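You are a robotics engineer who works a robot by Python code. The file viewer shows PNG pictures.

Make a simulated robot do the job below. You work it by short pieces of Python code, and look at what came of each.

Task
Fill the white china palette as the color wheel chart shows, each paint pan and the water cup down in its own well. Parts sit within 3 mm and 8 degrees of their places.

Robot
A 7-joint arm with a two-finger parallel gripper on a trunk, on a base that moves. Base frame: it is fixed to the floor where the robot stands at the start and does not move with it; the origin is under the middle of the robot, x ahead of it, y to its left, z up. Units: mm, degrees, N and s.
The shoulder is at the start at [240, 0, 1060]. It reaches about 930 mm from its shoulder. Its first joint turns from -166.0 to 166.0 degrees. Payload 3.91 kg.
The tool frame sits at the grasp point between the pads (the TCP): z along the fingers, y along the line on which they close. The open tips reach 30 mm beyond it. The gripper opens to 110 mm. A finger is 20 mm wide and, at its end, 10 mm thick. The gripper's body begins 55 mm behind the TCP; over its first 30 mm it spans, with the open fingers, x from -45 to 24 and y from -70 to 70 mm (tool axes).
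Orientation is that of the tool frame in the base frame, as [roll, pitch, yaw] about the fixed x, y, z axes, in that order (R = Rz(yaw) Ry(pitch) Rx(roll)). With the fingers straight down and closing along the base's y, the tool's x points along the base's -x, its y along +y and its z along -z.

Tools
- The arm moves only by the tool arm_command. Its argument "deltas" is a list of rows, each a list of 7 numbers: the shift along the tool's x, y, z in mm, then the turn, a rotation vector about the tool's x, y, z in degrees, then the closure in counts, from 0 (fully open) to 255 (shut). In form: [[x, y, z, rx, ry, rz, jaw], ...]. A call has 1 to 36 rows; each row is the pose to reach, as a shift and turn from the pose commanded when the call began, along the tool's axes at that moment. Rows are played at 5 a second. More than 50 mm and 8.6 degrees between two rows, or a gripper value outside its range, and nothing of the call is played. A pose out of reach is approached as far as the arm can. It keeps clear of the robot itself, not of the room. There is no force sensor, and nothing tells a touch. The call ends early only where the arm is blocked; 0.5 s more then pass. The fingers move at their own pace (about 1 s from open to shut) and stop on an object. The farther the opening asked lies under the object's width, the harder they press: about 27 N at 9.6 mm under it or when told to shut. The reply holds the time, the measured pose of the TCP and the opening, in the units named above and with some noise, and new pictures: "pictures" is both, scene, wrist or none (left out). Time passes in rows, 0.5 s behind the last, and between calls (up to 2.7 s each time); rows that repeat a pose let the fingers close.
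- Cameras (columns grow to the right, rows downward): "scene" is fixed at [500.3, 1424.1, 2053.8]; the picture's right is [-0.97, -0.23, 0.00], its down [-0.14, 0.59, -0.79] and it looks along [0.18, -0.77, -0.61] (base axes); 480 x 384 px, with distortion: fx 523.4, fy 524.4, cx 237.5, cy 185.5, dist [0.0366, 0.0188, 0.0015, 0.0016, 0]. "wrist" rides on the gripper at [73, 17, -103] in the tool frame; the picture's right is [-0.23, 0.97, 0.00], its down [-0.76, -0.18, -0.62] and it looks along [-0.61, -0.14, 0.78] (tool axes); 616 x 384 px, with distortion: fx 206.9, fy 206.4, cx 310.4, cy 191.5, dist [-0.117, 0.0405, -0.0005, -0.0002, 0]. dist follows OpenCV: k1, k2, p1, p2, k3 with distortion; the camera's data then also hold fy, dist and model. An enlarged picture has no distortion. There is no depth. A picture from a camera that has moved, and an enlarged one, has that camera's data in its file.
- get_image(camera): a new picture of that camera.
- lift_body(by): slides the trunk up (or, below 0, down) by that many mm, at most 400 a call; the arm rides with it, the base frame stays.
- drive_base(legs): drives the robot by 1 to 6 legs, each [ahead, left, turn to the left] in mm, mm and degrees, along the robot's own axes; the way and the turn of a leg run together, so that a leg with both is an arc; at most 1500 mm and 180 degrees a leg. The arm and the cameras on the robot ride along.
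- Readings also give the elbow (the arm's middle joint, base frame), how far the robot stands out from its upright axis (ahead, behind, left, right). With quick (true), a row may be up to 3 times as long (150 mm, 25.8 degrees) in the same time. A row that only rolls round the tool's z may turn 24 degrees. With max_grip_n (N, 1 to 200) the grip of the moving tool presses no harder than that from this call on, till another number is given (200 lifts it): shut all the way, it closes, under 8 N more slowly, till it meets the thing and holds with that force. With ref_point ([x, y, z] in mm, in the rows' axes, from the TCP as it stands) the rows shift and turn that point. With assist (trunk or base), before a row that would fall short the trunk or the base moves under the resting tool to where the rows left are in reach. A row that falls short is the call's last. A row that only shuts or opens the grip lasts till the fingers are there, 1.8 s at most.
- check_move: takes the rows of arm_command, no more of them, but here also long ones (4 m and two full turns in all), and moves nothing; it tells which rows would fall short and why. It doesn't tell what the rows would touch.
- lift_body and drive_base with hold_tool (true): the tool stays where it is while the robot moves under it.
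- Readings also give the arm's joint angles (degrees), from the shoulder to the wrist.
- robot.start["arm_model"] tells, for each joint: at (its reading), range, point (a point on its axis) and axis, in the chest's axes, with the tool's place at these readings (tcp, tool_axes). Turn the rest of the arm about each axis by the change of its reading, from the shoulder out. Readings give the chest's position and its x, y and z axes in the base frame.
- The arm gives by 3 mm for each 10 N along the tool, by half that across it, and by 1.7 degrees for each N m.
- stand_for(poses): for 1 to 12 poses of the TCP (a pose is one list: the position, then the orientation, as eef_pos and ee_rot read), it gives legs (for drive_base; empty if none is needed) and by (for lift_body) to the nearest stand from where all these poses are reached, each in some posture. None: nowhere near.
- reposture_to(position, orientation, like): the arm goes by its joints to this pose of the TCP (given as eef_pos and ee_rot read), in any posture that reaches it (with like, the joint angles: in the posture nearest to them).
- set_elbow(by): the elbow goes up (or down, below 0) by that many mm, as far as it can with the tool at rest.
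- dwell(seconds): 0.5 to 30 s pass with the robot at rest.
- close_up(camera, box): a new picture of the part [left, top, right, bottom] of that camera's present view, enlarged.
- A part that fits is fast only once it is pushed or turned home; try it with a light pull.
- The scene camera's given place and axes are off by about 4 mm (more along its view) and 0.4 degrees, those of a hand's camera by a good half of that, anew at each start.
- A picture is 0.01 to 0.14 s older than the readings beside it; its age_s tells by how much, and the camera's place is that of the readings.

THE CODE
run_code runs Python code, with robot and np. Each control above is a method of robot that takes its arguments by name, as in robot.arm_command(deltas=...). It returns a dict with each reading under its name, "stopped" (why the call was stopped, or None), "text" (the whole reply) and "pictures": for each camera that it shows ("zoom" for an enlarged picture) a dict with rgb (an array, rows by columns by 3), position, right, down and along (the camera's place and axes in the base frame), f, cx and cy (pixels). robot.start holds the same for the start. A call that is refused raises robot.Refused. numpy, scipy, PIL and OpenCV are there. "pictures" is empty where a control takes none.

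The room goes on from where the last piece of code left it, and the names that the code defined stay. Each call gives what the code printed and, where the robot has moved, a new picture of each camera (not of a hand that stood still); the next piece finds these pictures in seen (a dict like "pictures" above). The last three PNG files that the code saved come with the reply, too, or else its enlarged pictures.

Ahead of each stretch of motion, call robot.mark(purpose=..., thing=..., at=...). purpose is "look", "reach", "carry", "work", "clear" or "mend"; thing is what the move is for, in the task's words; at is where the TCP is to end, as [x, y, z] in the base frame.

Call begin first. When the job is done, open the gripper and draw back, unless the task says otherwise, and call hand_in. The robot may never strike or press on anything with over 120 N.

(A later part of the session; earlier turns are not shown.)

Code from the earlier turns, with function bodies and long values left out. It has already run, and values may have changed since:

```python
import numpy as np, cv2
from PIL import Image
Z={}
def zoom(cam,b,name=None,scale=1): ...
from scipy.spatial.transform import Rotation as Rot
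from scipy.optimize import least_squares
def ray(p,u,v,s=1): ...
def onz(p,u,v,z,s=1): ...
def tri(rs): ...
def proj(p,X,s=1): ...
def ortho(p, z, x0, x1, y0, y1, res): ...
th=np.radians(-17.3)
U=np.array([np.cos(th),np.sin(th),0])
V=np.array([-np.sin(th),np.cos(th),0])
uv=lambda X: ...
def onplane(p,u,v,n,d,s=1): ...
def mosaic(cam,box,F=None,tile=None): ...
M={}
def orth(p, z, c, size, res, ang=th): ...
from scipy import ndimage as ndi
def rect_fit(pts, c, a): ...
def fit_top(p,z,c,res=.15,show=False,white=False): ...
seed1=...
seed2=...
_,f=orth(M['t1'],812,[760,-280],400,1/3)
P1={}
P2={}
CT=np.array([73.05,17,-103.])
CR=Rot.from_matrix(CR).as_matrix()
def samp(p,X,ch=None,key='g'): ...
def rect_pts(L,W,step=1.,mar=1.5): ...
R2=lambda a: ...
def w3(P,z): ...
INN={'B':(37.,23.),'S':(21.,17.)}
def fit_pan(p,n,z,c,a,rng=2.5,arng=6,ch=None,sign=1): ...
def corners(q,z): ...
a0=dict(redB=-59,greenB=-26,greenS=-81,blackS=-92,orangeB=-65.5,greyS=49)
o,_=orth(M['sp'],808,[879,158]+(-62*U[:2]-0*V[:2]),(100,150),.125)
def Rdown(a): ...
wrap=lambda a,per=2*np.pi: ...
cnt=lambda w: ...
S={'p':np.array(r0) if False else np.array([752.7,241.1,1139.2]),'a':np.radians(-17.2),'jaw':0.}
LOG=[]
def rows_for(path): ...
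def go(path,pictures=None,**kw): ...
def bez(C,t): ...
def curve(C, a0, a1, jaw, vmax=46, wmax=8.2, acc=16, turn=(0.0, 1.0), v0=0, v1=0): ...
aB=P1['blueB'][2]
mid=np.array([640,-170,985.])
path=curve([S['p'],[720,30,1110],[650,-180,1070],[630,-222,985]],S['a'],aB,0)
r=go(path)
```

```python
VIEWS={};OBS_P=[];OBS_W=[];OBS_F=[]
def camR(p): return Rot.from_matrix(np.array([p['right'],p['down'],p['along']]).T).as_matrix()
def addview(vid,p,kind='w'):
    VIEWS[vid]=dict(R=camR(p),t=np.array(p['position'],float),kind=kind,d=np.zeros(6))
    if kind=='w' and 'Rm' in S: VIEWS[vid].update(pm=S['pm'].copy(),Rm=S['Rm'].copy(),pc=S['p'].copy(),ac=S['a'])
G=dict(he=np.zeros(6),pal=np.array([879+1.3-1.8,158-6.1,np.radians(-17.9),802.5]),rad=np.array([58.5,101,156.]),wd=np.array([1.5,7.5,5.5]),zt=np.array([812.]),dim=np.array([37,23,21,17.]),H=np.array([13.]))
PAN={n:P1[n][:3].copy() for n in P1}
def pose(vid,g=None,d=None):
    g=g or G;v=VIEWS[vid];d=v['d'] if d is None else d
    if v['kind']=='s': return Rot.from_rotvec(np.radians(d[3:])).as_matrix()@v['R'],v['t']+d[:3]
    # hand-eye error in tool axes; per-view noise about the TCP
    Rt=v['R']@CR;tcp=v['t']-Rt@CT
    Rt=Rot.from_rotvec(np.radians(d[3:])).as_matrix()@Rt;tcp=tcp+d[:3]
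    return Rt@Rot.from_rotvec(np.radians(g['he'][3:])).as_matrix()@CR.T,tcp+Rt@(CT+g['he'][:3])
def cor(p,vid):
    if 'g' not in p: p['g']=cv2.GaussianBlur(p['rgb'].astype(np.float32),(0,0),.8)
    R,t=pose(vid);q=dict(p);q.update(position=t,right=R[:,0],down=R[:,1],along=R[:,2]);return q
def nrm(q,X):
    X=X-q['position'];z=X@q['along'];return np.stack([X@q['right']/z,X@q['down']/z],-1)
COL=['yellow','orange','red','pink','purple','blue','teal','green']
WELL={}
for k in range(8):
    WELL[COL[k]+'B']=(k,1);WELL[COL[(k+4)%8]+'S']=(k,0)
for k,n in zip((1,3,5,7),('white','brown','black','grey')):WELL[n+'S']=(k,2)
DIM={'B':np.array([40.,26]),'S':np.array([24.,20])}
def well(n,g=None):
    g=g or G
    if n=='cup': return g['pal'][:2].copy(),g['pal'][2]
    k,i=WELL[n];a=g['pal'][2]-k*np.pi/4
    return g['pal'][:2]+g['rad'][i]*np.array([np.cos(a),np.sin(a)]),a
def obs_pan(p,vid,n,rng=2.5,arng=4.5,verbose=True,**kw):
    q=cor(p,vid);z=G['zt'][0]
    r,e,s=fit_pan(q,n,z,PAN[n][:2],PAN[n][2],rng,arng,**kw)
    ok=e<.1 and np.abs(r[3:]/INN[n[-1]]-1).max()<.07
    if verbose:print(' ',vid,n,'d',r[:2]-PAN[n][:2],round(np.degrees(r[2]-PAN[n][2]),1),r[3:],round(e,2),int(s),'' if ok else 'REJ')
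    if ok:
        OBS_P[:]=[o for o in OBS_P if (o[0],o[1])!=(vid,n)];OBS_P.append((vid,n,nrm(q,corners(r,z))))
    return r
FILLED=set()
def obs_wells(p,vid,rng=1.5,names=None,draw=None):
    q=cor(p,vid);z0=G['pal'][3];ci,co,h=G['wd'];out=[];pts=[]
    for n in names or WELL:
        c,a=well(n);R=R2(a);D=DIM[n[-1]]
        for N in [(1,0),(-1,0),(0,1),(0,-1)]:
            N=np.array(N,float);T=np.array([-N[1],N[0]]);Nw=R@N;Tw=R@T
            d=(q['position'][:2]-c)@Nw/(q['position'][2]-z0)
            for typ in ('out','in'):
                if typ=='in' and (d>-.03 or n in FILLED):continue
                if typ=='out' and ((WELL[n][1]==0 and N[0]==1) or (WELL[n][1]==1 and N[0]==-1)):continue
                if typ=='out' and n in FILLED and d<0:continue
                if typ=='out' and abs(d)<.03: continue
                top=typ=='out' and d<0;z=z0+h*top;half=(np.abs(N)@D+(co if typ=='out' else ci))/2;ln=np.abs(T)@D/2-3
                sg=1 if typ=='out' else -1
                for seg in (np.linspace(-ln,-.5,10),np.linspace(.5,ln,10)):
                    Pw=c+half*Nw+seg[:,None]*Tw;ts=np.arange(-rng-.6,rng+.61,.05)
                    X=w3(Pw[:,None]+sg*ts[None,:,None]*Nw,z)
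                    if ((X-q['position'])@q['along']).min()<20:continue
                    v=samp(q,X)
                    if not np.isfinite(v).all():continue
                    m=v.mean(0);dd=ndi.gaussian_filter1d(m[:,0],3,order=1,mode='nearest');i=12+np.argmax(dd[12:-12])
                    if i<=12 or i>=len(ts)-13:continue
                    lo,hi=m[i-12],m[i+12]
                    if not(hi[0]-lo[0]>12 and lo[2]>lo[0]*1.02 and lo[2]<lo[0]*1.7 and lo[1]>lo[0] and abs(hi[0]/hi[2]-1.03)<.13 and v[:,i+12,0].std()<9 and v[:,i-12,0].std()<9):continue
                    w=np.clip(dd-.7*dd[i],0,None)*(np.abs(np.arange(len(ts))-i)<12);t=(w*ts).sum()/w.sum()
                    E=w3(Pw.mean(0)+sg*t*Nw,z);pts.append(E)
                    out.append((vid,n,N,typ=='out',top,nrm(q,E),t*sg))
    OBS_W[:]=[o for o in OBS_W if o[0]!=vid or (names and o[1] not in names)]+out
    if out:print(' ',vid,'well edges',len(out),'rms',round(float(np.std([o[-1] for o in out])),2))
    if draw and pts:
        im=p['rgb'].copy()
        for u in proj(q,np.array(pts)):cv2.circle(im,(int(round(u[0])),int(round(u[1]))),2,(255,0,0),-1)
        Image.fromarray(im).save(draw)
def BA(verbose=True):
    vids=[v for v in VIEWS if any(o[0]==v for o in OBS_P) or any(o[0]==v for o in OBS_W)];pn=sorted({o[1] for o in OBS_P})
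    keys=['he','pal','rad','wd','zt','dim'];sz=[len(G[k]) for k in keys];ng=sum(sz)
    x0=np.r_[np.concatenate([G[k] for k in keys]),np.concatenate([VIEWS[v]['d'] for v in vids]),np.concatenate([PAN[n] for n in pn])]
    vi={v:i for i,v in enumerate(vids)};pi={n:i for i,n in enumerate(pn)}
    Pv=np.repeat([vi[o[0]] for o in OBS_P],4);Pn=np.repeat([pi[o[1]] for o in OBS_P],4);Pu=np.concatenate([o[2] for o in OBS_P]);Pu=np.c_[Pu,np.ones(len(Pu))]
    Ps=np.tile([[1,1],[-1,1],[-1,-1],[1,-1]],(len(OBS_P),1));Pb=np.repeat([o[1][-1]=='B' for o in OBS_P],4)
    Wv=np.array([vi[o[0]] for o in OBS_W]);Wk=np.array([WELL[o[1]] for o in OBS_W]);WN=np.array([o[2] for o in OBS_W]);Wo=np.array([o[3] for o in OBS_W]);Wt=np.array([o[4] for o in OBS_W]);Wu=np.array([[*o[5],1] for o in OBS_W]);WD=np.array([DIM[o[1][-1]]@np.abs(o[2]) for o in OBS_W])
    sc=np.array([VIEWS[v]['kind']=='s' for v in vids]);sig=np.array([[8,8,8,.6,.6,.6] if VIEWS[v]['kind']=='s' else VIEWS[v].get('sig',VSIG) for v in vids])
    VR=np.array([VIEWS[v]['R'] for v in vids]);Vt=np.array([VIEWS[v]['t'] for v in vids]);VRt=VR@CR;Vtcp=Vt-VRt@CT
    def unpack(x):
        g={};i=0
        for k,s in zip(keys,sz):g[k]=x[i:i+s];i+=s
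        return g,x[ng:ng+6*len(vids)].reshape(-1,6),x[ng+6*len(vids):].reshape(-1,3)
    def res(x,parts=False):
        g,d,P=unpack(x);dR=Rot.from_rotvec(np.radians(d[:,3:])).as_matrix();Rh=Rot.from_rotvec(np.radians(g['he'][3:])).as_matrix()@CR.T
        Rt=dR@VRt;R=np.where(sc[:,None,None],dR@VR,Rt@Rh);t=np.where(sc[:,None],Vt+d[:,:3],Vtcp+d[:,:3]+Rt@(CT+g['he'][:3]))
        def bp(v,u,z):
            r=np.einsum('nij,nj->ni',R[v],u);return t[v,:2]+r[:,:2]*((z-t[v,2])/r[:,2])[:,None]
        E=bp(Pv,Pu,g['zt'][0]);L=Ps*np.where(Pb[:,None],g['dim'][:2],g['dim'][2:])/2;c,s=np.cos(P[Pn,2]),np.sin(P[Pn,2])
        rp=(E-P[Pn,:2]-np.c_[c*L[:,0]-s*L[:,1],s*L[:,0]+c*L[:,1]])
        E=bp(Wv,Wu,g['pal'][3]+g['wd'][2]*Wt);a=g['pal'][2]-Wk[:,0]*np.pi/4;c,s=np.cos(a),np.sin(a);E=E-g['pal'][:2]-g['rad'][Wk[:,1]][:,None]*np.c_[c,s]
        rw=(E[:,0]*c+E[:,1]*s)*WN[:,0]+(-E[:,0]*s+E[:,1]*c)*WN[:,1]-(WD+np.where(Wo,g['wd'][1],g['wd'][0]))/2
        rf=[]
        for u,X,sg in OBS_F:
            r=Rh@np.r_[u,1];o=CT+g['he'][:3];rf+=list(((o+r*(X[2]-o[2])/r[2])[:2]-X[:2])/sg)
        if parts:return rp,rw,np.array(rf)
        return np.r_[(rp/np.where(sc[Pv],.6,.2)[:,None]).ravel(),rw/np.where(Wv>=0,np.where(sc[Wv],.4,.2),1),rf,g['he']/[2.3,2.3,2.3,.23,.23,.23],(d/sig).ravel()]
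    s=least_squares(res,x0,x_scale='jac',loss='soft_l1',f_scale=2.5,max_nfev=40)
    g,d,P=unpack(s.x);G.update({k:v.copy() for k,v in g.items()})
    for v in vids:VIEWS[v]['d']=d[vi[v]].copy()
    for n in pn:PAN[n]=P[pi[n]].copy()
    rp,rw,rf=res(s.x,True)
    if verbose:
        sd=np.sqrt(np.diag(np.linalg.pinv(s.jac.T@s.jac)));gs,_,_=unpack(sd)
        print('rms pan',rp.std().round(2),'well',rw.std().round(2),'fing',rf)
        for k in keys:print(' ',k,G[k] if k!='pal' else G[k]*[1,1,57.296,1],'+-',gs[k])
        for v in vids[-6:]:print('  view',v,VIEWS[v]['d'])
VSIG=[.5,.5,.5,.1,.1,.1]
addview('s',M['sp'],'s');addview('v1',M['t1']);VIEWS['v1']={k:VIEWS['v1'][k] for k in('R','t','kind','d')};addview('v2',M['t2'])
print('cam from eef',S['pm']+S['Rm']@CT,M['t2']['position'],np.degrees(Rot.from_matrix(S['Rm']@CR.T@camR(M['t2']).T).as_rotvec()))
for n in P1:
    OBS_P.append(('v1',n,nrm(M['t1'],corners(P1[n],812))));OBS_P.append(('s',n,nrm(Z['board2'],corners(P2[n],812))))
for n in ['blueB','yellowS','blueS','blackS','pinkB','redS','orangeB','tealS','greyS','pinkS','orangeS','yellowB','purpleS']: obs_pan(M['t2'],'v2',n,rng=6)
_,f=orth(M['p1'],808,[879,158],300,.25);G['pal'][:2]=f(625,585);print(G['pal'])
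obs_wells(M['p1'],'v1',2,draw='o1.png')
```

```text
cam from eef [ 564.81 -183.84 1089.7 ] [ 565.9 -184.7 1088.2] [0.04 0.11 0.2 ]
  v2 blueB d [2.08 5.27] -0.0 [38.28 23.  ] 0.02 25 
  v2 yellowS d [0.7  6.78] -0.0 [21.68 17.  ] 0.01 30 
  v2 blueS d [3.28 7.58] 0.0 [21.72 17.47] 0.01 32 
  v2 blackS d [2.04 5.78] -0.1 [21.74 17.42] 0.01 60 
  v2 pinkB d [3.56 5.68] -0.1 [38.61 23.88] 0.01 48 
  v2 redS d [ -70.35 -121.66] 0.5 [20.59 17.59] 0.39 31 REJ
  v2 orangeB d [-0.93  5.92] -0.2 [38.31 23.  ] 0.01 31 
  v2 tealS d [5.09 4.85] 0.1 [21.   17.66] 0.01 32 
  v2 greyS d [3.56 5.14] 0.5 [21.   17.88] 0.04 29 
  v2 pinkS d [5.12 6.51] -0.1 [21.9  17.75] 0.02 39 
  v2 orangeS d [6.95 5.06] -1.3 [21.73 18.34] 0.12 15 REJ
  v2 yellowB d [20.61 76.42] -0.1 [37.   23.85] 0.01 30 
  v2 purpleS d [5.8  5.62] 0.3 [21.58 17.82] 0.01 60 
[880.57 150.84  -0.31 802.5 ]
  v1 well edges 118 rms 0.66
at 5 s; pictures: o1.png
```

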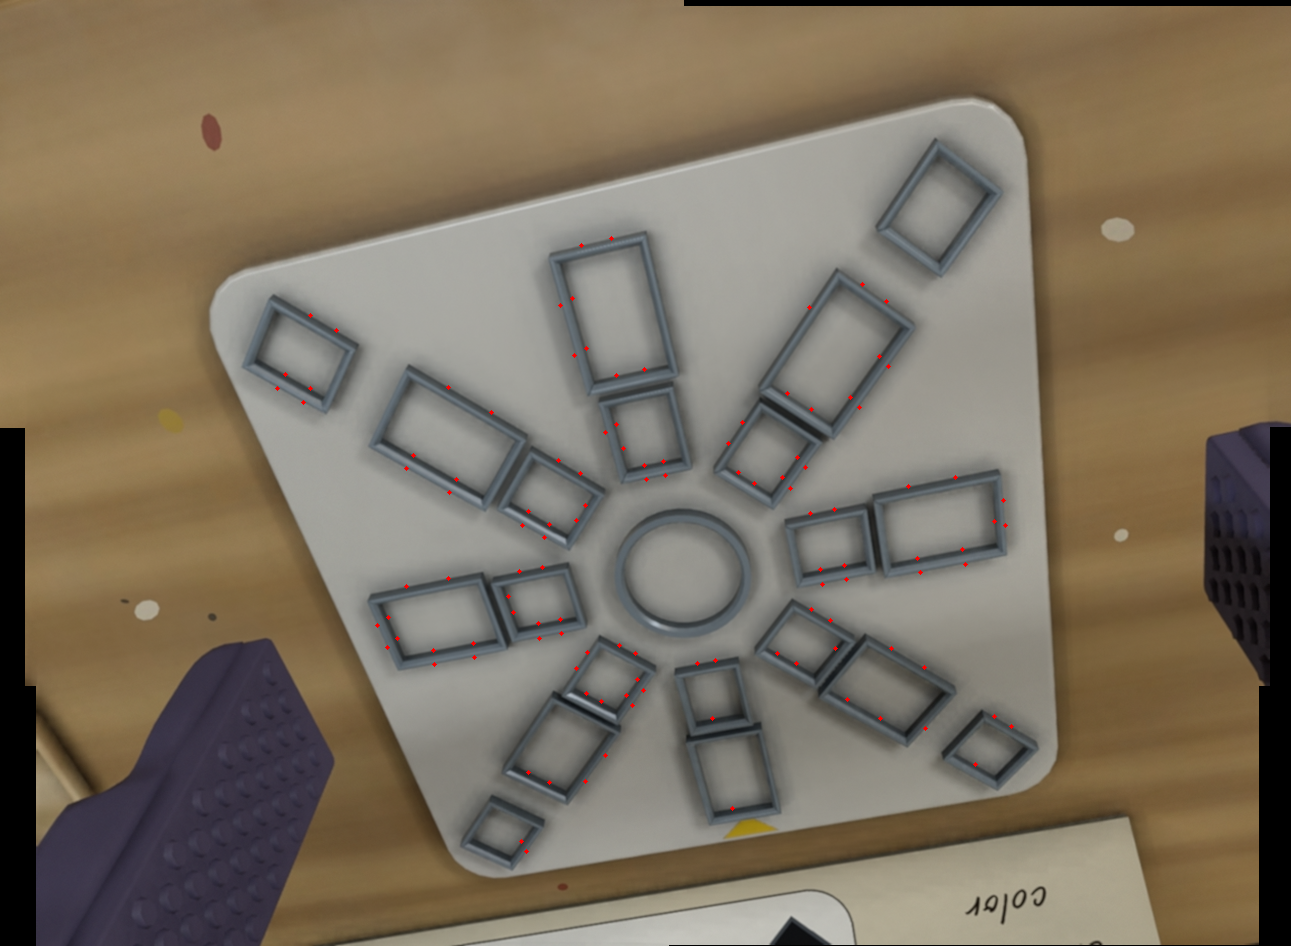

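```python
import inspect
def fit_pan(p,n,z,c,a,rng=2.5,arng=6,ch=None,sign=1,mask=None):
    L,W=INN[n[-1]];P,N=rect_pts(L,W,2.);c=np.array(c[:2],float)
    if ch is None:
        col=np.nanmedian(samp(p,w3(c+np.random.RandomState(0).uniform(-3,3,(30,2)),z)),0);ch=int(np.argmin(col))
    best=(-1e9,c,a)
    g=np.arange(-rng,rng+.01,.4);Gd=np.stack(np.meshgrid(g,g),-1).reshape(-1,1,2)
    for aa in a+np.radians(np.arange(-arng,arng+.1,1.5)):
        R=R2(aa);A=c+Gd+(P+.6*N)@R.T;B=c+Gd+(P-.9*N)@R.T
        s=np.nan_to_num(np.clip(sign*(samp(p,w3(A,z),ch)-samp(p,w3(B,z),ch)),-60,60)).mean(1);i=np.argmax(s)
        if s[i]>best[0]:best=(s[i],c+Gd[i,0],aa)
    q=np.r_[best[1],best[2],L,W];q0=q.copy()
    for it in range(3):
        P,N=rect_pts(q[3],q[4],.7);R=R2(q[2]);Pw=q[:2]+P@R.T;Nw=N@R.T
        ts=np.arange(-1.5,1.51,.05)*(1 if it==0 else .6)
        v=samp(p,w3(Pw[:,None]+ts[None,:,None]*Nw[:,None],z),ch)
        d=sign*ndi.gaussian_filter1d(v,3,axis=1,order=1,mode='nearest');ok=np.isfinite(d).all(1);d[~ok]=0
        dm=d.max(1);w=np.clip(d-.6*dm[:,None],0,None);tt=(w*ts).sum(1)/np.maximum(w.sum(1),1e-9)
        ok&=dm>.35*np.percentile(dm,70)
        E=(Pw+tt[:,None]*Nw)[ok];Nn=N[ok]
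        if len(E)<10:return q,9.,0
        fr=lambda q:(((E-q[:2])@R2(q[2]))*Nn).sum(1)-np.abs(Nn)@q[3:5]/2
        s=least_squares(lambda q:np.r_[fr(q),.05*(q[3:5]-[L,W]),.01*(q[:3]-q0[:3])],q,loss='soft_l1',f_scale=.08);q=s.x
    good=np.abs(fr(q))<.2
    cover=min((good&(Nn==k).all(1)).sum()/(N==k).all(1).sum() for k in [(1,0),(-1,0),(0,1),(0,-1)])
    return q,float(np.median(np.abs(fr(q))))+(cover<.3),cover*100
OBS_P[:]=[o for o in OBS_P if o[0]!='v2' or o[1] in('blackS','purpleS','pinkB','pinkS','blueS')]
G['wd'][:]=[1.5,7,5.5]
BA()
for it in range(2):
    for n in ['blueB','yellowS','blueS','blackS','pinkB','redS','orangeB','tealS','greyS','pinkS','orangeS','yellowB','purpleS']: obs_pan(M['t2'],'v2',n,verbose=it)
    for n in P1: obs_pan(M['t1'],'v1',n,verbose=False);obs_pan(Z['board2'],'s',n,verbose=False)
    obs_wells(M['p1'],'v1',2,draw='o1.png');obs_wells(M['sp'],'s',2.5)
    BA();INN={'B':G['dim'][:2],'S':G['dim'][2:]}
```

```text
rms pan 0.23 well 0.06 fing []
  he [ 0.46  0.45 -0.18 -0.04  0.02  0.02] +- [0.79 1.05 0.82 0.1  0.09 0.11]
  pal [877.35 152.74 -18.1  809.75] +- [1.52 1.42 0.   2.88]
  rad [       58.16       100.32 -22886398.37] +- [0.38 0.68 0.  ]
  wd [0.73 7.46 5.6 ] +- [0.22 0.25 0.3 ]
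  zt [823.18] +- [1.01]
  dim [36.48 22.64 20.67 16.73] +- [0.09 0.08 0.06 0.06]
  view s [ 0.28  5.19  4.01 -0.22 -0.38 -0.54]
  view v1 [-0.17 -0.25  0.49 -0.11  0.06 -0.  ]
  view v2 [ 0.13  0.26 -0.48  0.12 -0.06  0.  ]
  v1 well edges 107 rms 0.07
  s well edges 108 rms 1.21
code15:107: RuntimeWarning: invalid value encountered in sqrt
  sd=np.sqrt(np.diag(np.linalg.pinv(s.jac.T@s.jac)));gs,_,_=unpack(sd)
rms pan 0.22 well 0.09 fing []
  he [ 0.03 -0.4   0.46  0.01  0.1  -0.01] +- [2.22 2.23 2.23 0.08 0.08 0.1 ]
  pal [876.34 152.46 -18.1  810.74] +- [2.3  2.33 0.   2.39]
  rad [       57.9         99.84 -22885510.63] +- [0.11 0.19  nan]
  wd [0.69 7.22 5.8 ] +- [0.12 0.12 0.2 ]
  zt [821.85] +- [2.34]
  dim [36.56 22.7  20.72 16.78] +- [0.08 0.07 0.05 0.05]
  view s [ 0.69  5.26  5.77 -0.18 -0.35 -0.53]
  view v1 [-0.12 -0.27  0.51 -0.06  0.02 -0.02]
  view v2 [ 0.12  0.25 -0.54  0.06 -0.    0.02]
  v2 blueB d [0.05 0.04] -0.0 [36.76 22.77] 0.0 100 
  v2 yellowS d [ 0.03 -0.13] -0.0 [20.83 16.82] 0.01 100 
  v2 blueS d [-0.02  0.09] 0.0 [20.84 16.77] 0.01 100 
  v2 blackS d [-0.03 -0.01] -0.1 [20.85 16.72] 0.01 100 
  v2 pinkB d [ 0.01 -0.2 ] -0.0 [37.02 22.91] 0.01 86 
  v2 redS d [0.03 0.01] -0.0 [20.69 16.82] 0.01 100 
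  v2 orangeB d [-0.02 -0.1 ] -0.1 [36.76 22.8 ] 0.01 100 
  v2 tealS d [-0.    0.05] -0.0 [20.74 16.94] 0.01 100 
  v2 greyS d [-0.06 -0.03] 0.1 [20.89 17.15] 0.01 100 
  v2 pinkS d [0.01 0.1 ] -0.0 [21.   17.01] 0.01 100 
  v2 orangeS d [-0.01  0.14] -0.1 [20.85 16.72] 0.01 100 
  v2 yellowB d [ 0.04 -0.05] -0.1 [36.64 22.84] 0.01 67 
  v2 purpleS d [-0.04  0.04] 0.1 [20.69 17.05] 0.01 100 
  v1 well edges 108 rms 0.07
  s well edges 131 rms 0.12
rms pan 0.22 well 0.09 fing []
  he [ 0.02 -0.41  0.45  0.01  0.1  -0.01] +- [2.22 2.23 2.23 0.08 0.08 0.1 ]
  pal [876.34 152.46 -18.1  810.72] +- [2.3  2.33 0.   2.39]
  rad [5.79e+01 9.98e+01 1.37e+08] +- [0.11 0.19  nan]
  wd [0.73 7.18 5.91] +- [0.11 0.11 0.16]
  zt [821.85] +- [2.34]
  dim [36.56 22.7  20.72 16.78] +- [0.08 0.07 0.05 0.05]
  view s [ 0.6   5.35  5.64 -0.18 -0.35 -0.53]
  view v1 [-0.12 -0.26  0.51 -0.06  0.01 -0.02]
  view v2 [ 0.12  0.24 -0.54  0.06  0.    0.02]
at 5 s; pictures: o1.png
```

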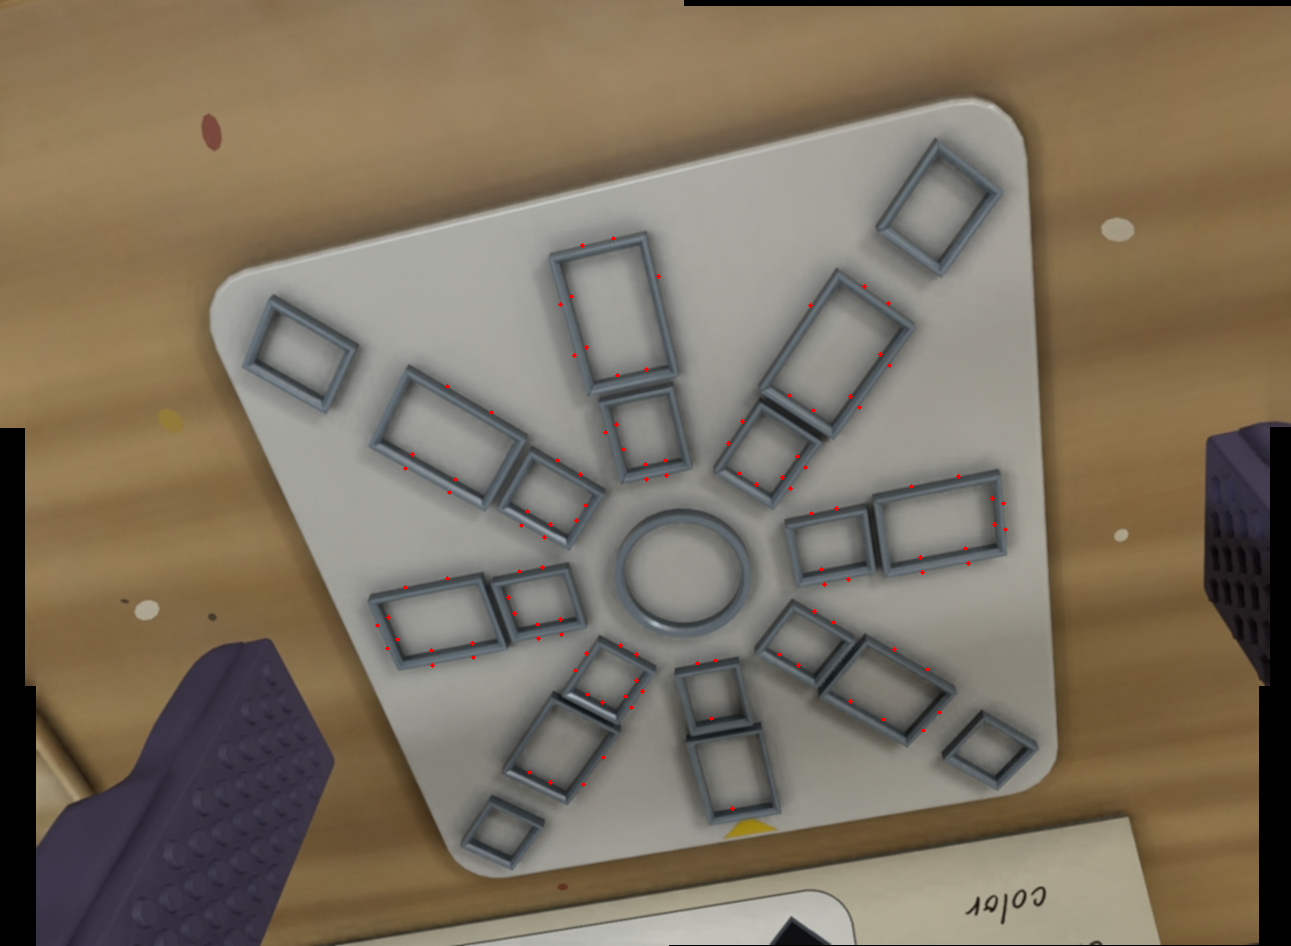

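```python
G['rad'][2]=154.5
obs_wells(M['p1'],'v1',1.5);obs_wells(M['sp'],'s',1.5);BA()
print(PAN['blueB'])
n='blueB';tgt=np.r_[PAN[n][:2],872]
robot.mark(purpose='reach',thing='big blue paint pan',at=[*PAN[n][:2].round(),845])
r=go(curve([S['p'],S['p']+[-5,-4,-40],tgt+[0,0,30],tgt],S['a'],PAN[n][2],cnt(40)))
M['t3']=mosaic('wrist',[190,60,440,235])
addview('v3',M['t3'])
print('cam from eef',S['pm']+S['Rm']@CT,M['t3']['position'],np.degrees(Rot.from_matrix(S['Rm']@CR.T@camR(M['t3']).T).as_rotvec()))
Image.fromarray(M['t3']['rgb']).save('o1.png')
```

```text
v1 well edges 142 rms 0.34
  s well edges 161 rms 0.37
rms pan 0.22 well 0.1 fing []
  he [ 0.03 -0.44  0.44  0.03  0.08  0.01] +- [2.22 2.24 2.23 0.08 0.08 0.1 ]
  pal [876.46 152.24 -18.1  810.63] +- [2.3  2.32 0.   2.38]
  rad [ 57.9   99.87 155.75] +- [0.11 0.18 0.27]
  wd [0.73 7.24 5.83] +- [0.1  0.09 0.13]
  zt [821.94] +- [2.34]
  dim [36.57 22.7  20.73 16.79] +- [0.08 0.07 0.05 0.05]
  view s [ 0.92  5.8   5.49 -0.2  -0.34 -0.54]
  view v1 [-0.13 -0.26  0.45 -0.05  0.01 -0.01]
  view v2 [ 0.13  0.23 -0.47  0.06  0.01  0.01]
[ 622.04 -226.06   -0.32]
t 7.0 n 6 pos [ 621.  -226.8  873.4] err [-1.04 -0.74  1.4 ] rot [-0.06  0.13 -0.1 ] open 40.8 J [107.8, 91.6, -87.5, 137.4, -87.1, 90.7, -149.0] elb 1073.8 ch 1061.2 
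cam from eef [ 557.35 -187.39  976.5 ] [ 558.1 -188.2  975. ] [-0.02  0.07  0.08]
at 7 s; pictures: scene, wrist, o1.png
```

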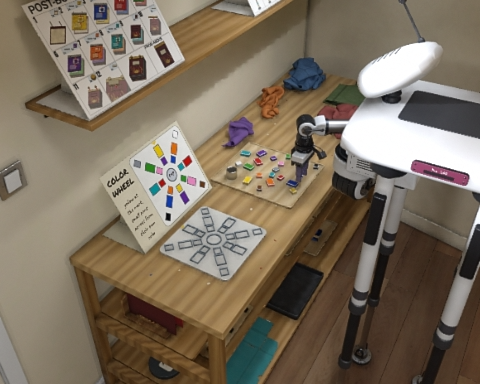

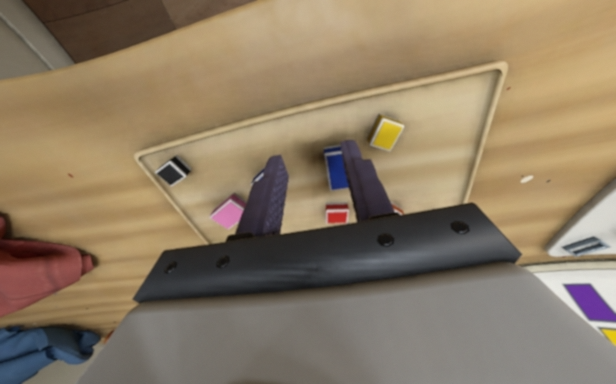

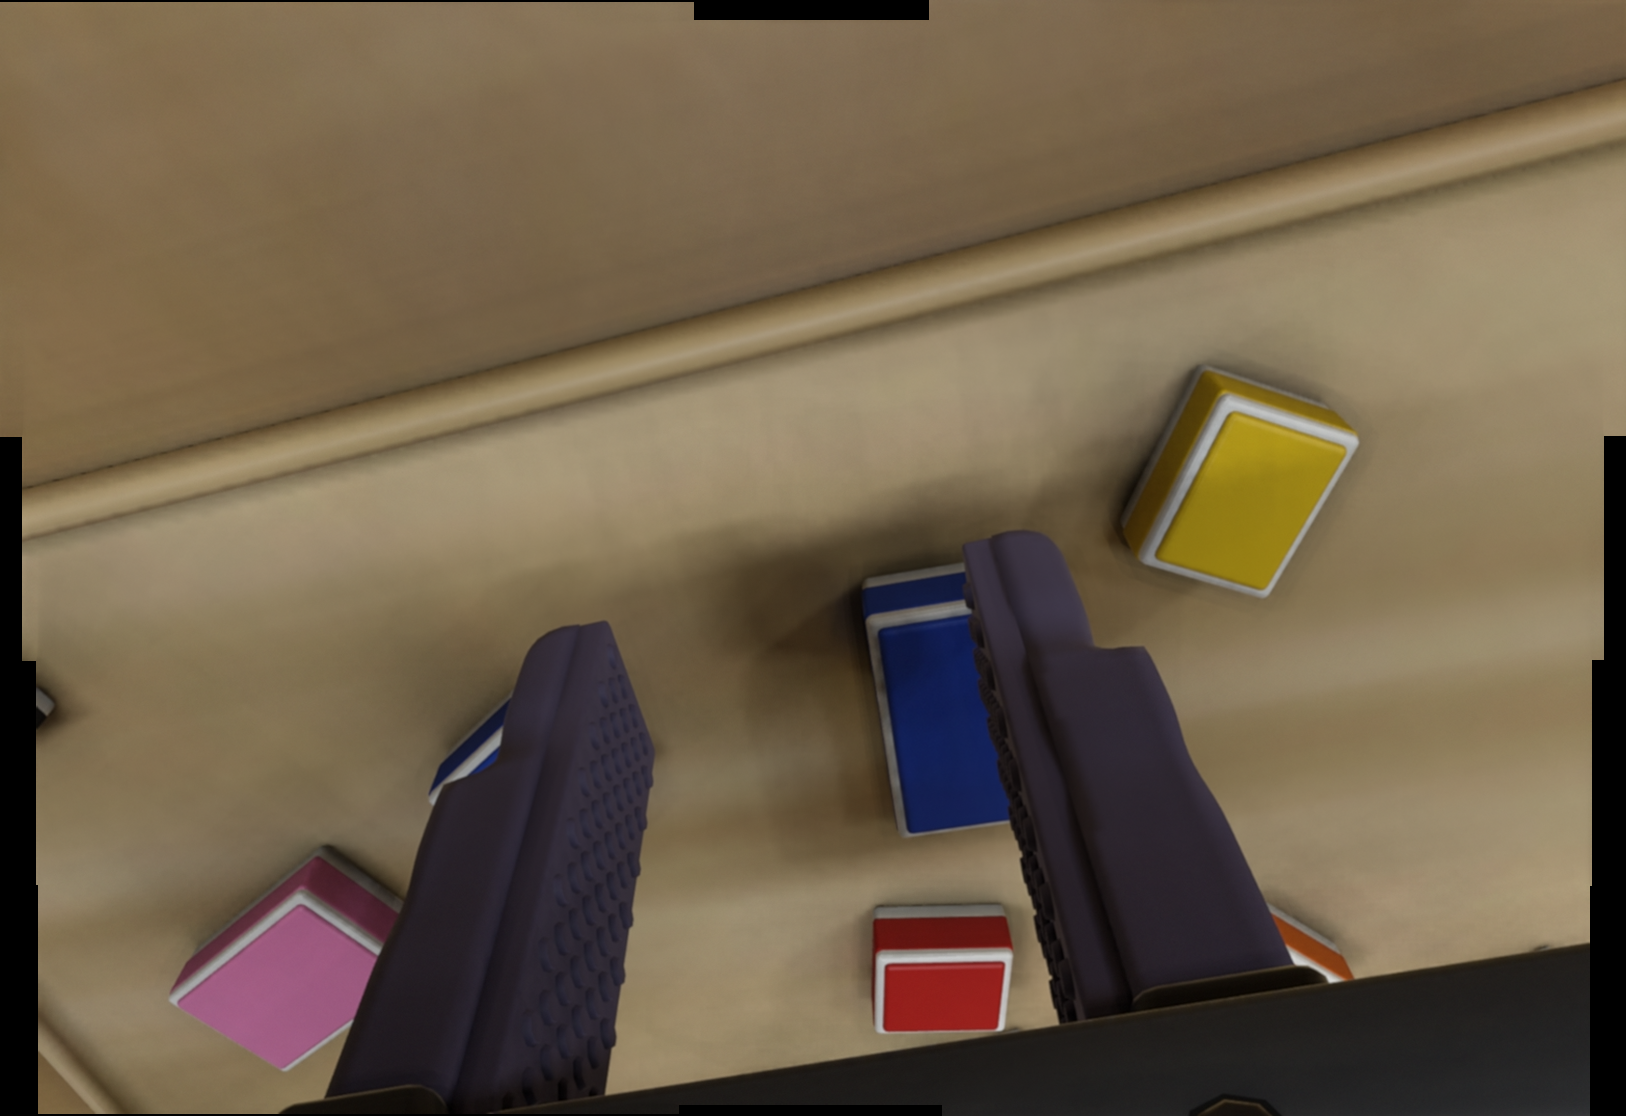

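```python
def overlay(p,vid,name,names=None,scale=1):
    q=cor(p,vid);im=p['rgb'].copy()
    for n in names or PAN:
        X=corners(np.r_[PAN[n],INN[n[-1]]],G['zt'][0])
        if ((X-q['position'])@q['along']).min()>10: cv2.polylines(im,[(proj(q,X)*16).astype(np.int32)],True,(0,255,0),1,cv2.LINE_AA,4)
    im=Image.fromarray(im);im.resize((int(im.width*scale),int(im.height*scale))).save(name)
overlay(M['t3'],'v3','o1.png',scale=.7);overlay(M['t2'],'v2','o2.png',scale=.6)
print(S['r']['text'])
q=cor(M['t3'],'v3')
for n,a in dict(yellowS=(1250,500),redS=(944,997)).items():print(n,onz(q,*a,822),PAN[n])
print(onz(q,879,629,822),onz(q,908,832,822))
```

```text
time: 7.0
eef_pos: [621.0, -226.8, 873.4]
ee_rot: [-179.9, -0.1, 161.5]
opening: 40.8
joint angles: [107.8, 91.6, -87.5, 137.4, -87.1, 90.7, -149.0]
elbow: [261.9, -270.6, 1073.8]
joints allow a turn about the tool's z of: [320.0, -20.0]
trunk travel left (down, up): [-575.0, 107.0]
robot x, y, heading: [211.6, 115.8, -17.1]
stands out: [543.0, 340.0, 340.0, 419.0]
chest position: [344.5, 72.6, 1061.2]
chest axes: [[0.9551, -0.2962, 0.0], [0.2962, 0.9551, 0.0], [0.0, 0.0, 1.0]]
yellowS [ 644.19 -170.93  822.  ] [ 645.29 -171.12   -0.84]
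redS [ 705.27 -246.54  822.  ] [ 705.76 -246.75    1.05]
[ 635.42 -221.08  822.  ] [ 669.3  -234.56  822.  ]
at 7 s; pictures: o1.png, o2.png
```

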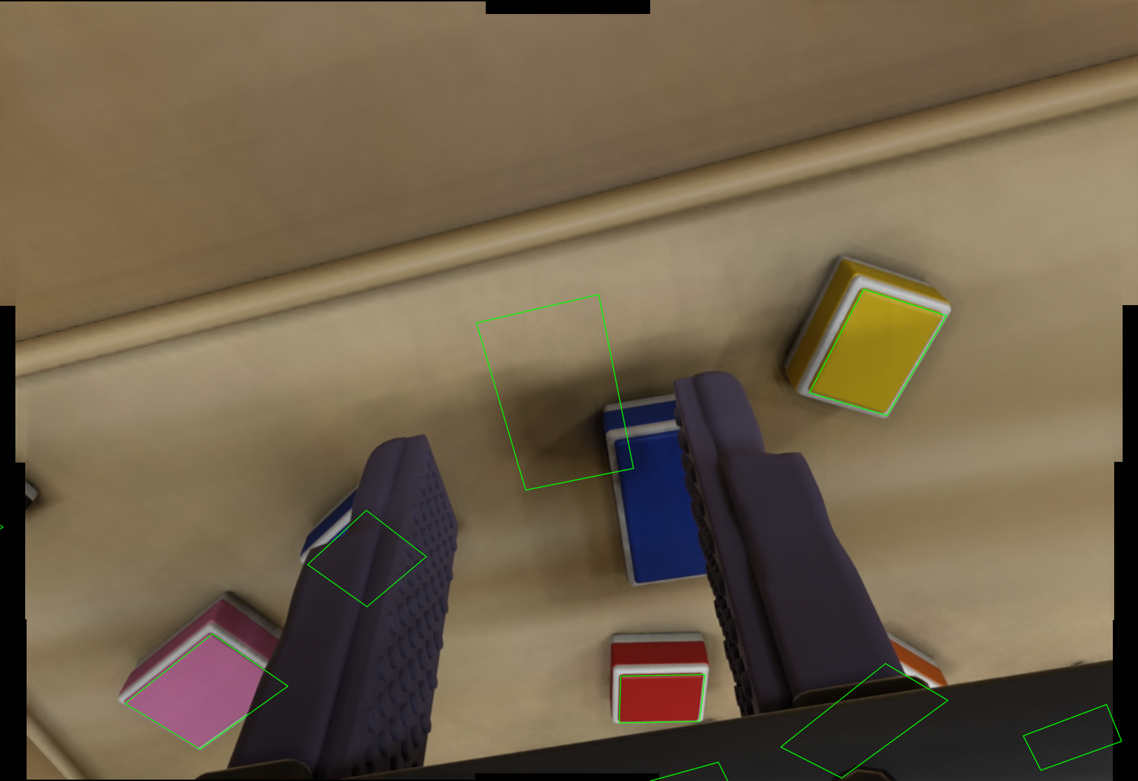

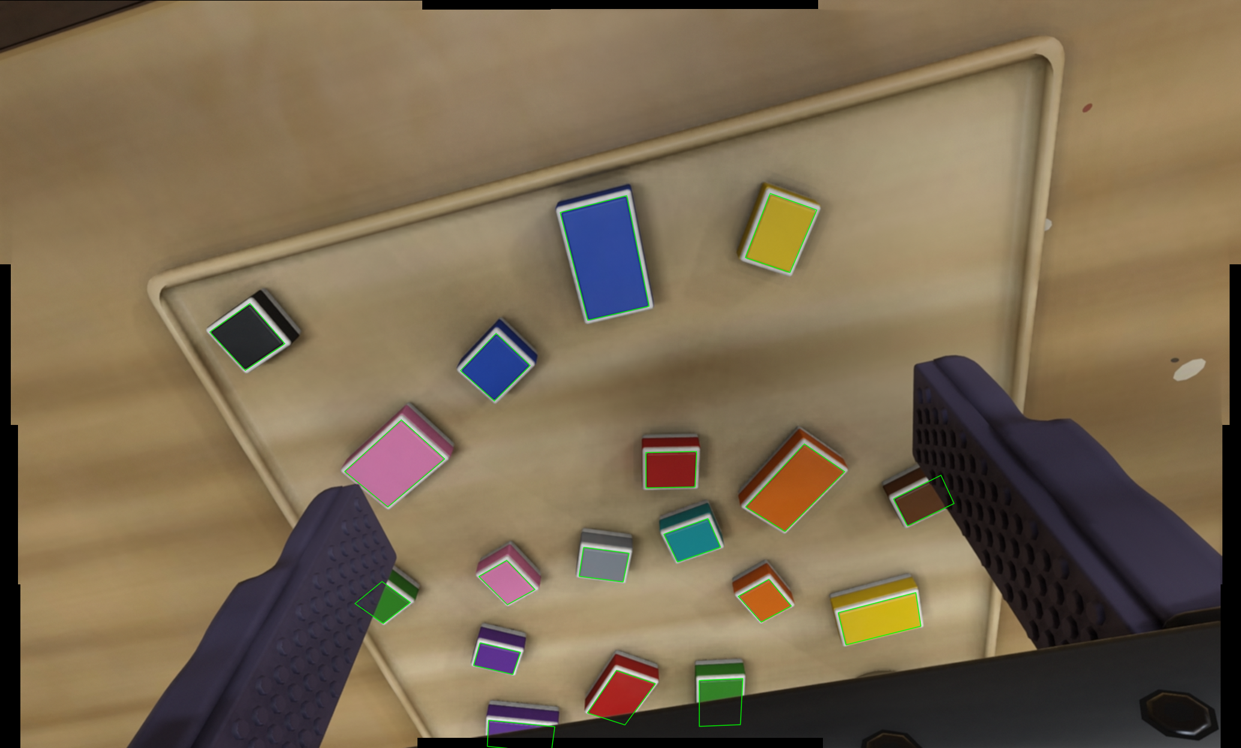

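```python
OBS_P[:]=[o for o in OBS_P if o[1]!='blueB']
for n in ['yellowS','redS']:obs_pan(M['t3'],'v3',n)
BA()
q=cor(M['t3'],'v3');print(fit_pan(q,'blueB',G['zt'][0],[656.5,-217.3],np.radians(-21.7)))
def toolcam(p):
    Rh=Rot.from_rotvec(np.radians(G['he'][3:])).as_matrix()@CR.T
    if 'g' not in p: p['g']=cv2.GaussianBlur(p['rgb'].astype(np.float32),(0,0),.8)
    q=dict(p);q.update(position=CT+G['he'][:3],right=Rh[:,0],down=Rh[:,1],along=Rh[:,2]);return q
def crop(p,c,w=60,s=6):
    x,y=int(c[0]),int(c[1]);im=cv2.resize(np.clip(p['rgb'][y-w//2:y+w//2,x-w//2:x+w//2]*1.8,0,255).astype(np.uint8),None,fx=s,fy=s,interpolation=cv2.INTER_CUBIC)
    cv2.drawMarker(im,(int((c[0]-x+w//2+.5)*s),int((c[1]-y+w//2+.5)*s)),(0,255,0),cv2.MARKER_CROSS,12);return im
k=2239/1492
A=[(384*k,247*k),(426*k,328*k),(1007*k,113*k),(1006*k,216*k)];B=[(607,621),(654,750),(964,545)]
Image.fromarray(np.vstack([np.hstack([crop(M['fing'],a) for a in A]),np.hstack([crop(M['t3'],a) for a in B+[B[0]]])])).save('o1.png')
for a in A:print(onz(toolcam(M['fing']),*a,30))
for a in B:print(onz(toolcam(M['t3']),*a,30))
```

```text
v3 yellowS d [-0.67 -0.24] -0.0 [20.87 16.93] 0.0 100 
  v3 redS d [-0.67 -0.05] -0.1 [20.74 17.03] 0.01 100 
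rms pan 0.22 well 0.1 fing []
  he [ 0.05 -0.46  0.47  0.04  0.1   0.04] +- [2.22 2.24 2.24 0.08 0.07 0.09]
  pal [876.39 152.07 -18.12 810.27] +- [2.29 2.32 0.   2.35]
  rad [ 57.94  99.93 155.84] +- [0.1  0.17 0.25]
  wd [0.74 7.26 5.83] +- [0.09 0.09 0.13]
  zt [821.66] +- [2.3]
  dim [36.57 22.67 20.75 16.81] +- [0.08 0.07 0.05 0.05]
  view s [ 1.17  6.56  6.   -0.2  -0.34 -0.56]
  view v1 [-0.15 -0.25  0.42 -0.05 -0.   -0.  ]
  view v2 [-0.09  0.15 -0.51  0.05  0.01  0.02]
  view v3 [ 0.24  0.07  0.06  0.    0.01 -0.02]
(array([ 656.81, -217.63,   -0.37,   37.03,   22.69]), np.float64(1.0085237075742866), np.float64(0.0))
[  8.57 -55.71  30.  ]
[-10.83 -55.88  30.  ]
[ 8.86 57.9  30.  ]
[-11.14  58.04  30.  ]
[  8.77 -20.46  30.  ]
[-10.52 -20.39  30.  ]
[ 8.78 22.88 30.  ]
at 7 s; pictures: o1.png
```

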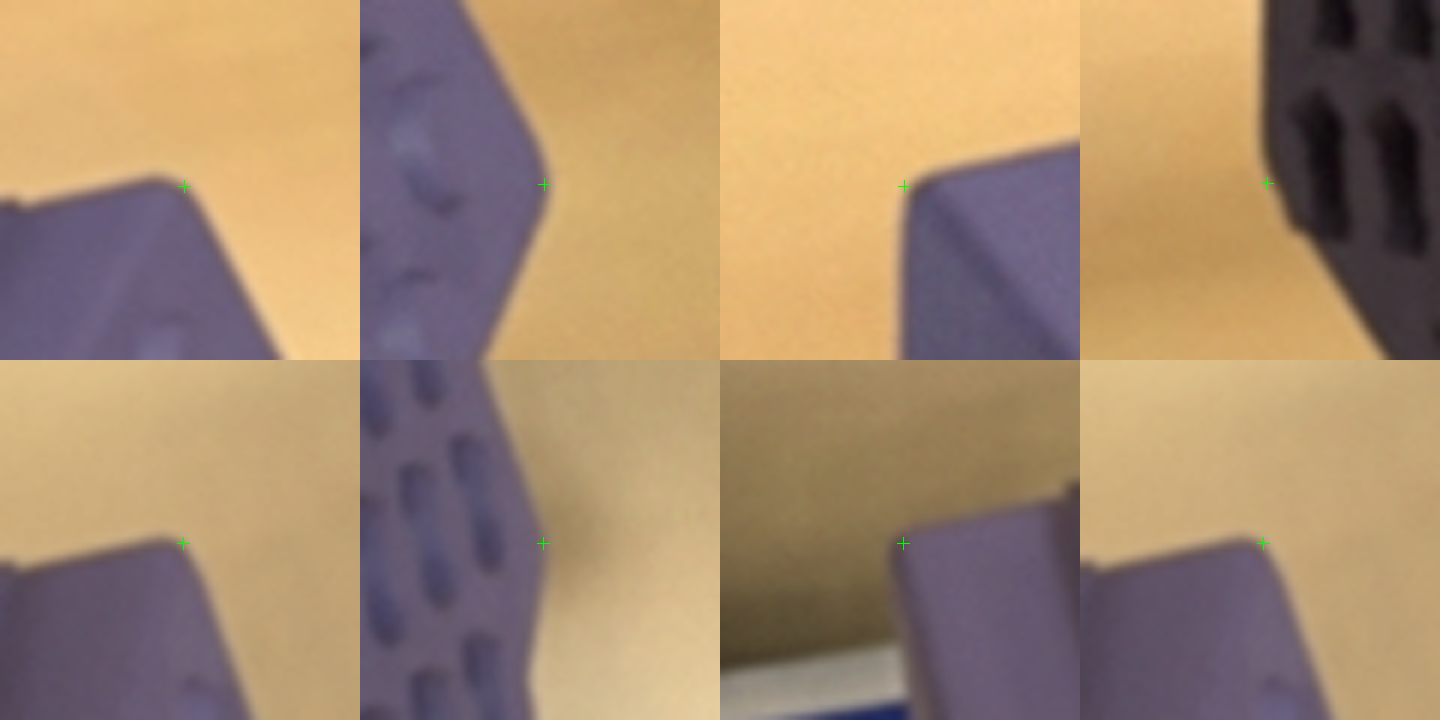

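```python
def nuv(p,a):return np.array([(a[0]-p['cx'])/p['f'],(a[1]-p['cy'])/p['f']])
OBS_F[:]=[(nuv(M['fing'],a),np.array(X),.5) for a,X in zip(A,[(9.7,-56.3,30),(-9.7,-56.3,30),(9.7,56.3,30),(-9.7,56.3,30)])]+[(nuv(M['t3'],a),np.array(X),.5) for a,X in zip(B,[(9.7,-21.5,30),(-9.7,-21.5,30),(9.7,21.5,30)])]
BA()
q=cor(M['t3'],'v3');zt=G['zt'][0]
rb=fit_pan(q,'blueB',zt,[656.5,-218.6],np.radians(-21.7));print(rb)
n='redS';c,a=PAN[n][:2],PAN[n][2];Nn=R2(a)@[0,1]
print('redS top outer',[(R2(a).T@(onz(q,*u,zt)[:2]-c)) for u in [(875,1000),(944,1033),(1008,1000)]])
for u in [(944,905.5),(944,917),(944,950)]:print(u,onplane(q,*u,np.r_[Nn,0],c@Nn+10))
o,_=orth(q,zt,PAN['yellowS'][:2],50,.06,PAN['yellowS'][2]);Image.fromarray(o).save('o1.png')
# cup and white pan from the scene camera
qs=cor(Z['board2'],'s');o,f=orth(qs,zt,[900,-260],160,.16);Image.fromarray(o).save('o2.png')
```

```text
rms pan 0.22 well 0.1 fing [-0.35 -0.06 -0.   -0.4   0.22 -0.14 -0.61  0.13  0.03  0.19  0.63  0.34  0.05  0.06]
  he [ 0.39 -1.74  1.7   0.04  0.1   0.05] +- [0.38 0.31 0.54 0.07 0.07 0.09]
  pal [875.69 150.94 -18.13 809.01] +- [0.64 0.54 0.   0.86]
  rad [ 57.94  99.94 155.85] +- [0.1  0.17 0.25]
  wd [0.74 7.26 5.84] +- [0.09 0.09 0.13]
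  zt [820.42] +- [0.72]
  dim [36.57 22.67 20.75 16.82] +- [0.08 0.07 0.05 0.05]
  view s [ 0.52  5.55  4.84 -0.2  -0.34 -0.57]
  view v1 [-0.15 -0.23  0.42 -0.05 -0.01 -0.  ]
  view v2 [-0.09  0.15 -0.51  0.05  0.01  0.01]
  view v3 [ 0.24  0.06  0.06  0.    0.01 -0.02]
(array([ 656.07, -218.75,   -0.37,   37.03,   22.7 ]), np.float64(1.0084863650902554), np.float64(0.0))
redS top outer [array([-11.83,  -0.49]), array([ 0.81, -9.36]), array([11.72, -1.16])]
(944, 905.5) [ 696.59 -242.13  807.44]
(944, 917) [ 696.44 -242.4   810.53]
(944, 950) [ 696.01 -243.13  819.02]
at 7 s; pictures: o1.png, o2.png
```

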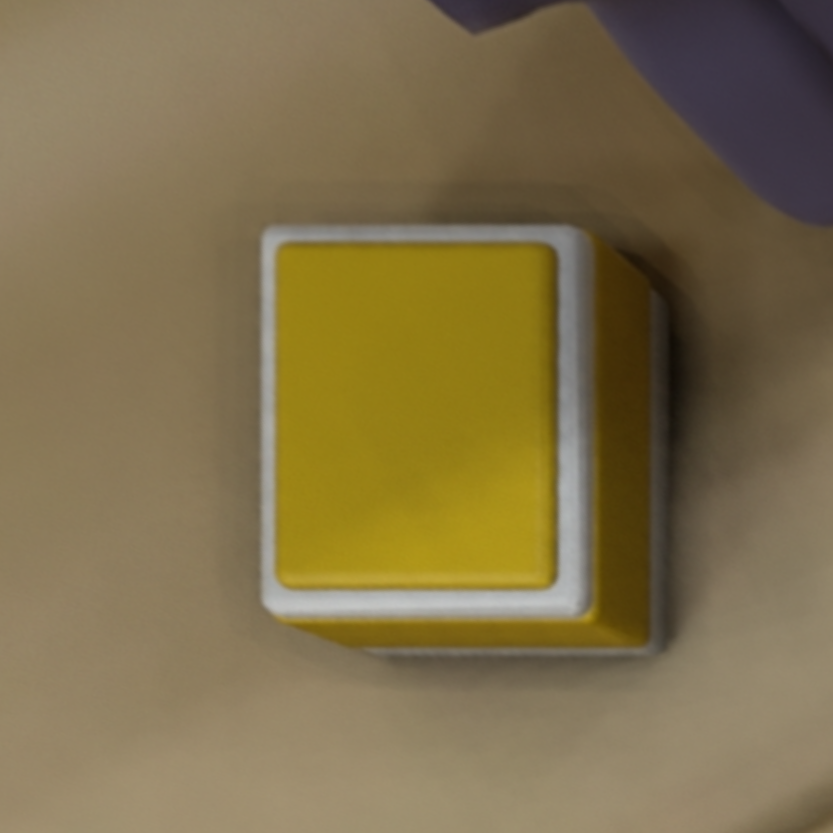

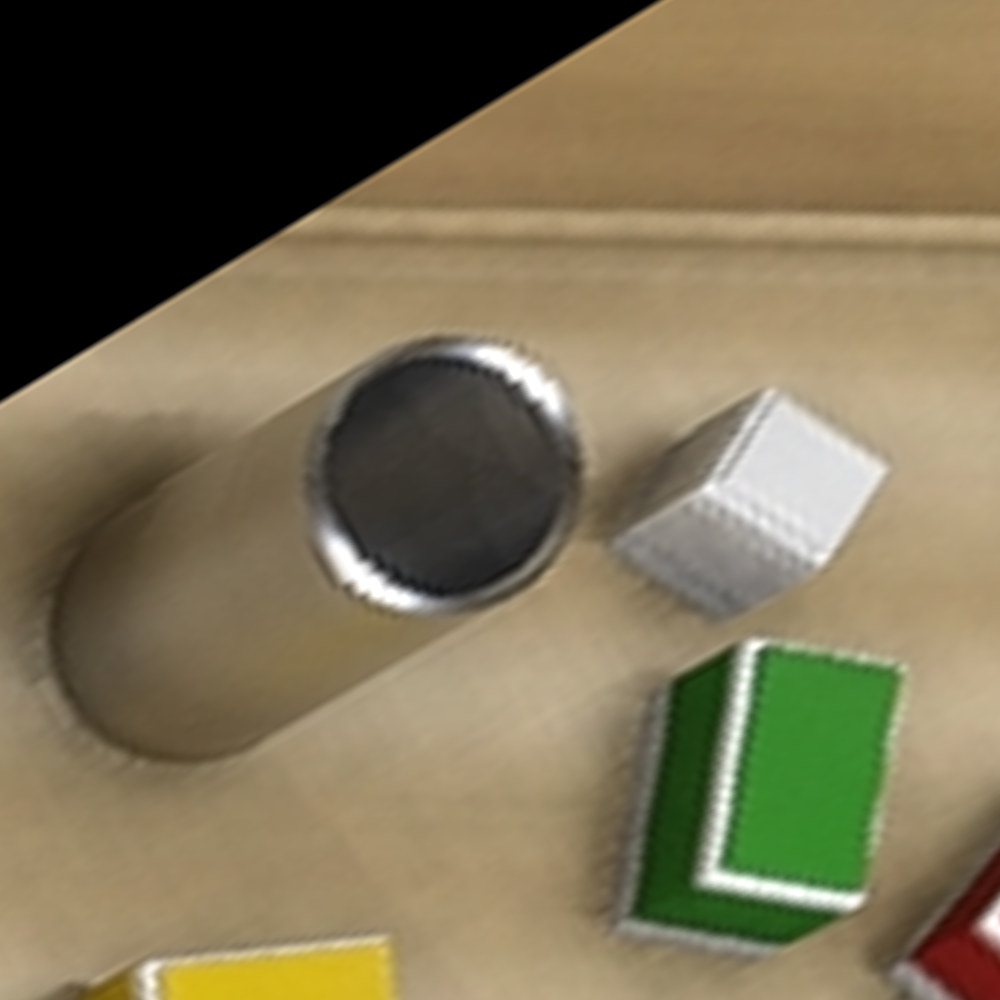

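```python
PAN['blueB']=rb[0][:3].copy()
cw=np.array([f(*u) for u in [(770,390),(888,465),(822,565),(708,487)]]);d=cw[1]-cw[0]+cw[2]-cw[3]
PAN['whiteS']=np.r_[cw.mean(0),wrap(np.arctan2(d[1],d[0]),np.pi)]
CUP=f(190,625)+0;o_,d_=qs['position'],np.r_[CUP,zt]-qs['position'];CUP=(o_+d_*(807.4-o_[2])/d_[2])[:2];print('cup',CUP,'white',PAN['whiteS'])
ONTRAY=set(PAN)
def tcp_true(vid):
    R,t=pose(vid);Rt=R@(Rot.from_rotvec(np.radians(G['he'][3:])).as_matrix()@CR.T).T
    return t-Rt@(CT+G['he'][:3]),Rt
def offs(vid):
    p,Rt=tcp_true(vid);v=VIEWS[vid];e=Rot.from_matrix(Rt@Rdown(v['ac']).T).as_rotvec()
    tip=p+30*Rt[:,2]
    return tip-(v['pc']-[0,0,30]),e
for v in('v2','v3'):print(v,offs(v)[0],np.degrees(offs(v)[1]))
def outline(c,a,L,W):
    P,_=rect_pts(L,W,1.,0);return c+P@R2(a).T
def clear(n,rest,extra=6):
    c,a=PAN[n][:2],PAN[n][2];W=DIM[n[-1]][1];best=(99,None)
    obs={m:outline(PAN[m][:2],PAN[m][2],*DIM[m[-1]]) for m in rest if m!=n}
    t=np.linspace(0,6.28,90);obs['cup']=CUP+22*np.c_[np.cos(t),np.sin(t)]
    for m,P in obs.items():
        L=np.abs((P-c)@R2(a));d=np.maximum(np.c_[L[:,0]-10,L[:,1]-(W/2+extra+11.5+(5 if m=='cup' else 0))],0)
        dd=np.linalg.norm(d,axis=1).min()
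        if dd<best[0]:best=(round(float(dd),1),m)
    return best
for n in PAN:print(n,PAN[n][:2],round(np.degrees(wrap(PAN[n][2]-th,np.pi))),'well',round(np.degrees(wrap(well(n)[1]-th,np.pi))),clear(n,ONTRAY))
```

```text
cup [ 899.71 -223.96] white [ 889.32 -306.53    0.69]
v2 [-0.15 -1.72 -0.26] [-0.05  0.03  0.22]
v3 [-0.   -1.59  0.03] [-0.04  0.06 -0.21]
tealB [ 876.46 -388.32] 10 well 89 (31.7, 'purpleB')
purpleB [ 810.76 -403.28] 68 well -1 (17.1, 'purpleS')
redB [ 813.11 -338.59] -40 well 89 (8.9, 'greenB')
greenB [ 844.01 -294.56] -10 well 44 (5.4, 'redB')
yellowB [ 830.16 -201.22] -84 well -1 (15.1, 'cup')
orangeB [ 740.15 -207.91] -48 well -46 (9.9, 'redS')
pinkB [ 643.22 -345.13] -64 well 44 (26.6, 'blackS')
blueB [ 656.07 -218.75] -4 well -46 (7.8, 'yellowS')
orangeS [ 790.49 -244.24] 24 well -46 (15.9, 'yellowB')
purpleS [ 754.91 -377.36] 57 well -1 (7.6, 'pinkS')
brownS [ 774.36 -162.68] -70 well 44 (10.9, 'orangeB')
tealS [ 741.27 -257.32] -80 well 89 (0.0, 'redS')
greyS [ 732.21 -298.47] 67 well 44 (11.7, 'tealS')
pinkS [ 717.77 -342.89] 20 well 44 (4.3, 'greyS')
greenS [ 696.67 -401.29] -63 well 44 (19.6, 'purpleS')
redS [ 704.69 -248.11] 77 well 89 (0.0, 'tealS')
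blueS [ 631.61 -283.76] -61 well -46 (31.7, 'pinkB')
yellowS [ 644.24 -172.43] -31 well -1 (8.7, 'blueB')
blackS [ 574.87 -354.93] -74 well -46 (27.2, 'pinkB')
whiteS [ 889.32 -306.53] 57 well -46 (0.0, 'greenB')
at 7 s; pictures: none, as the robot has not moved
```

```python
GD=7.0
def grasp(n,vid,h=14):
    o,e=offs(vid);W=DIM[n[-1]][1]
    a=S['a']+wrap(PAN[n][2]-S['a'],np.pi)
    t=np.r_[PAN[n][:2],G['zt'][0]-GD+30]-o
    robot.mark(purpose='reach',thing=label(n),at=[round(float(x),1) for x in t])
    lat=np.linalg.norm(t[:2]-S['p'][:2])
    up=np.r_[t[:2],S['p'][2]]
    C=[S['p'],up,up,t] if lat>3 else [S['p'],(up+t)/2,t]
    path=curve(C,S['a'],a,S['jaw'],acc=9,turn=(0,.55))
    path+=[(t,a,cnt(W-6))]
    return go(path)
def label(n):
    if n=='cup':return 'water cup'
    return ('big ' if n[-1]=='B' else 'small ')+n[:-1]+' paint pan'
r=grasp('blueB','v3')
M['g']=mosaic('wrist',[250,110,380,215]);q=toolcam(M['g'])
for z in(22,23,24):print(z,fit_pan(q,'blueB',z,[0,0],0))
Image.fromarray(M['g']['rgb']).save('o1.png')
```

```text
t 9.1 n 6 pos [ 656.6 -218.9  843.9] err [ 0.52 -1.74  0.51] rot [-0.09  0.04 -0.03] open 25.0 J [100.9, 90.2, -92.2, 135.0, -91.4, 88.4, -141.5] elb 1060.6 ch 1061.2 
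22 (array([-1.8 ,  0.23, -0.  , 36.56, 22.36]), np.float64(1.0158312418279793), np.float64(0.0))
23 (array([-2.27,  0.11, -0.  , 36.56, 22.54]), np.float64(1.0142828086510036), np.float64(0.0))
24 (array([-2.73, -0.01, -0.  , 36.56, 22.72]), np.float64(1.0152581435332628), np.float64(0.0))
at 9 s; pictures: scene, wrist, o1.png
```

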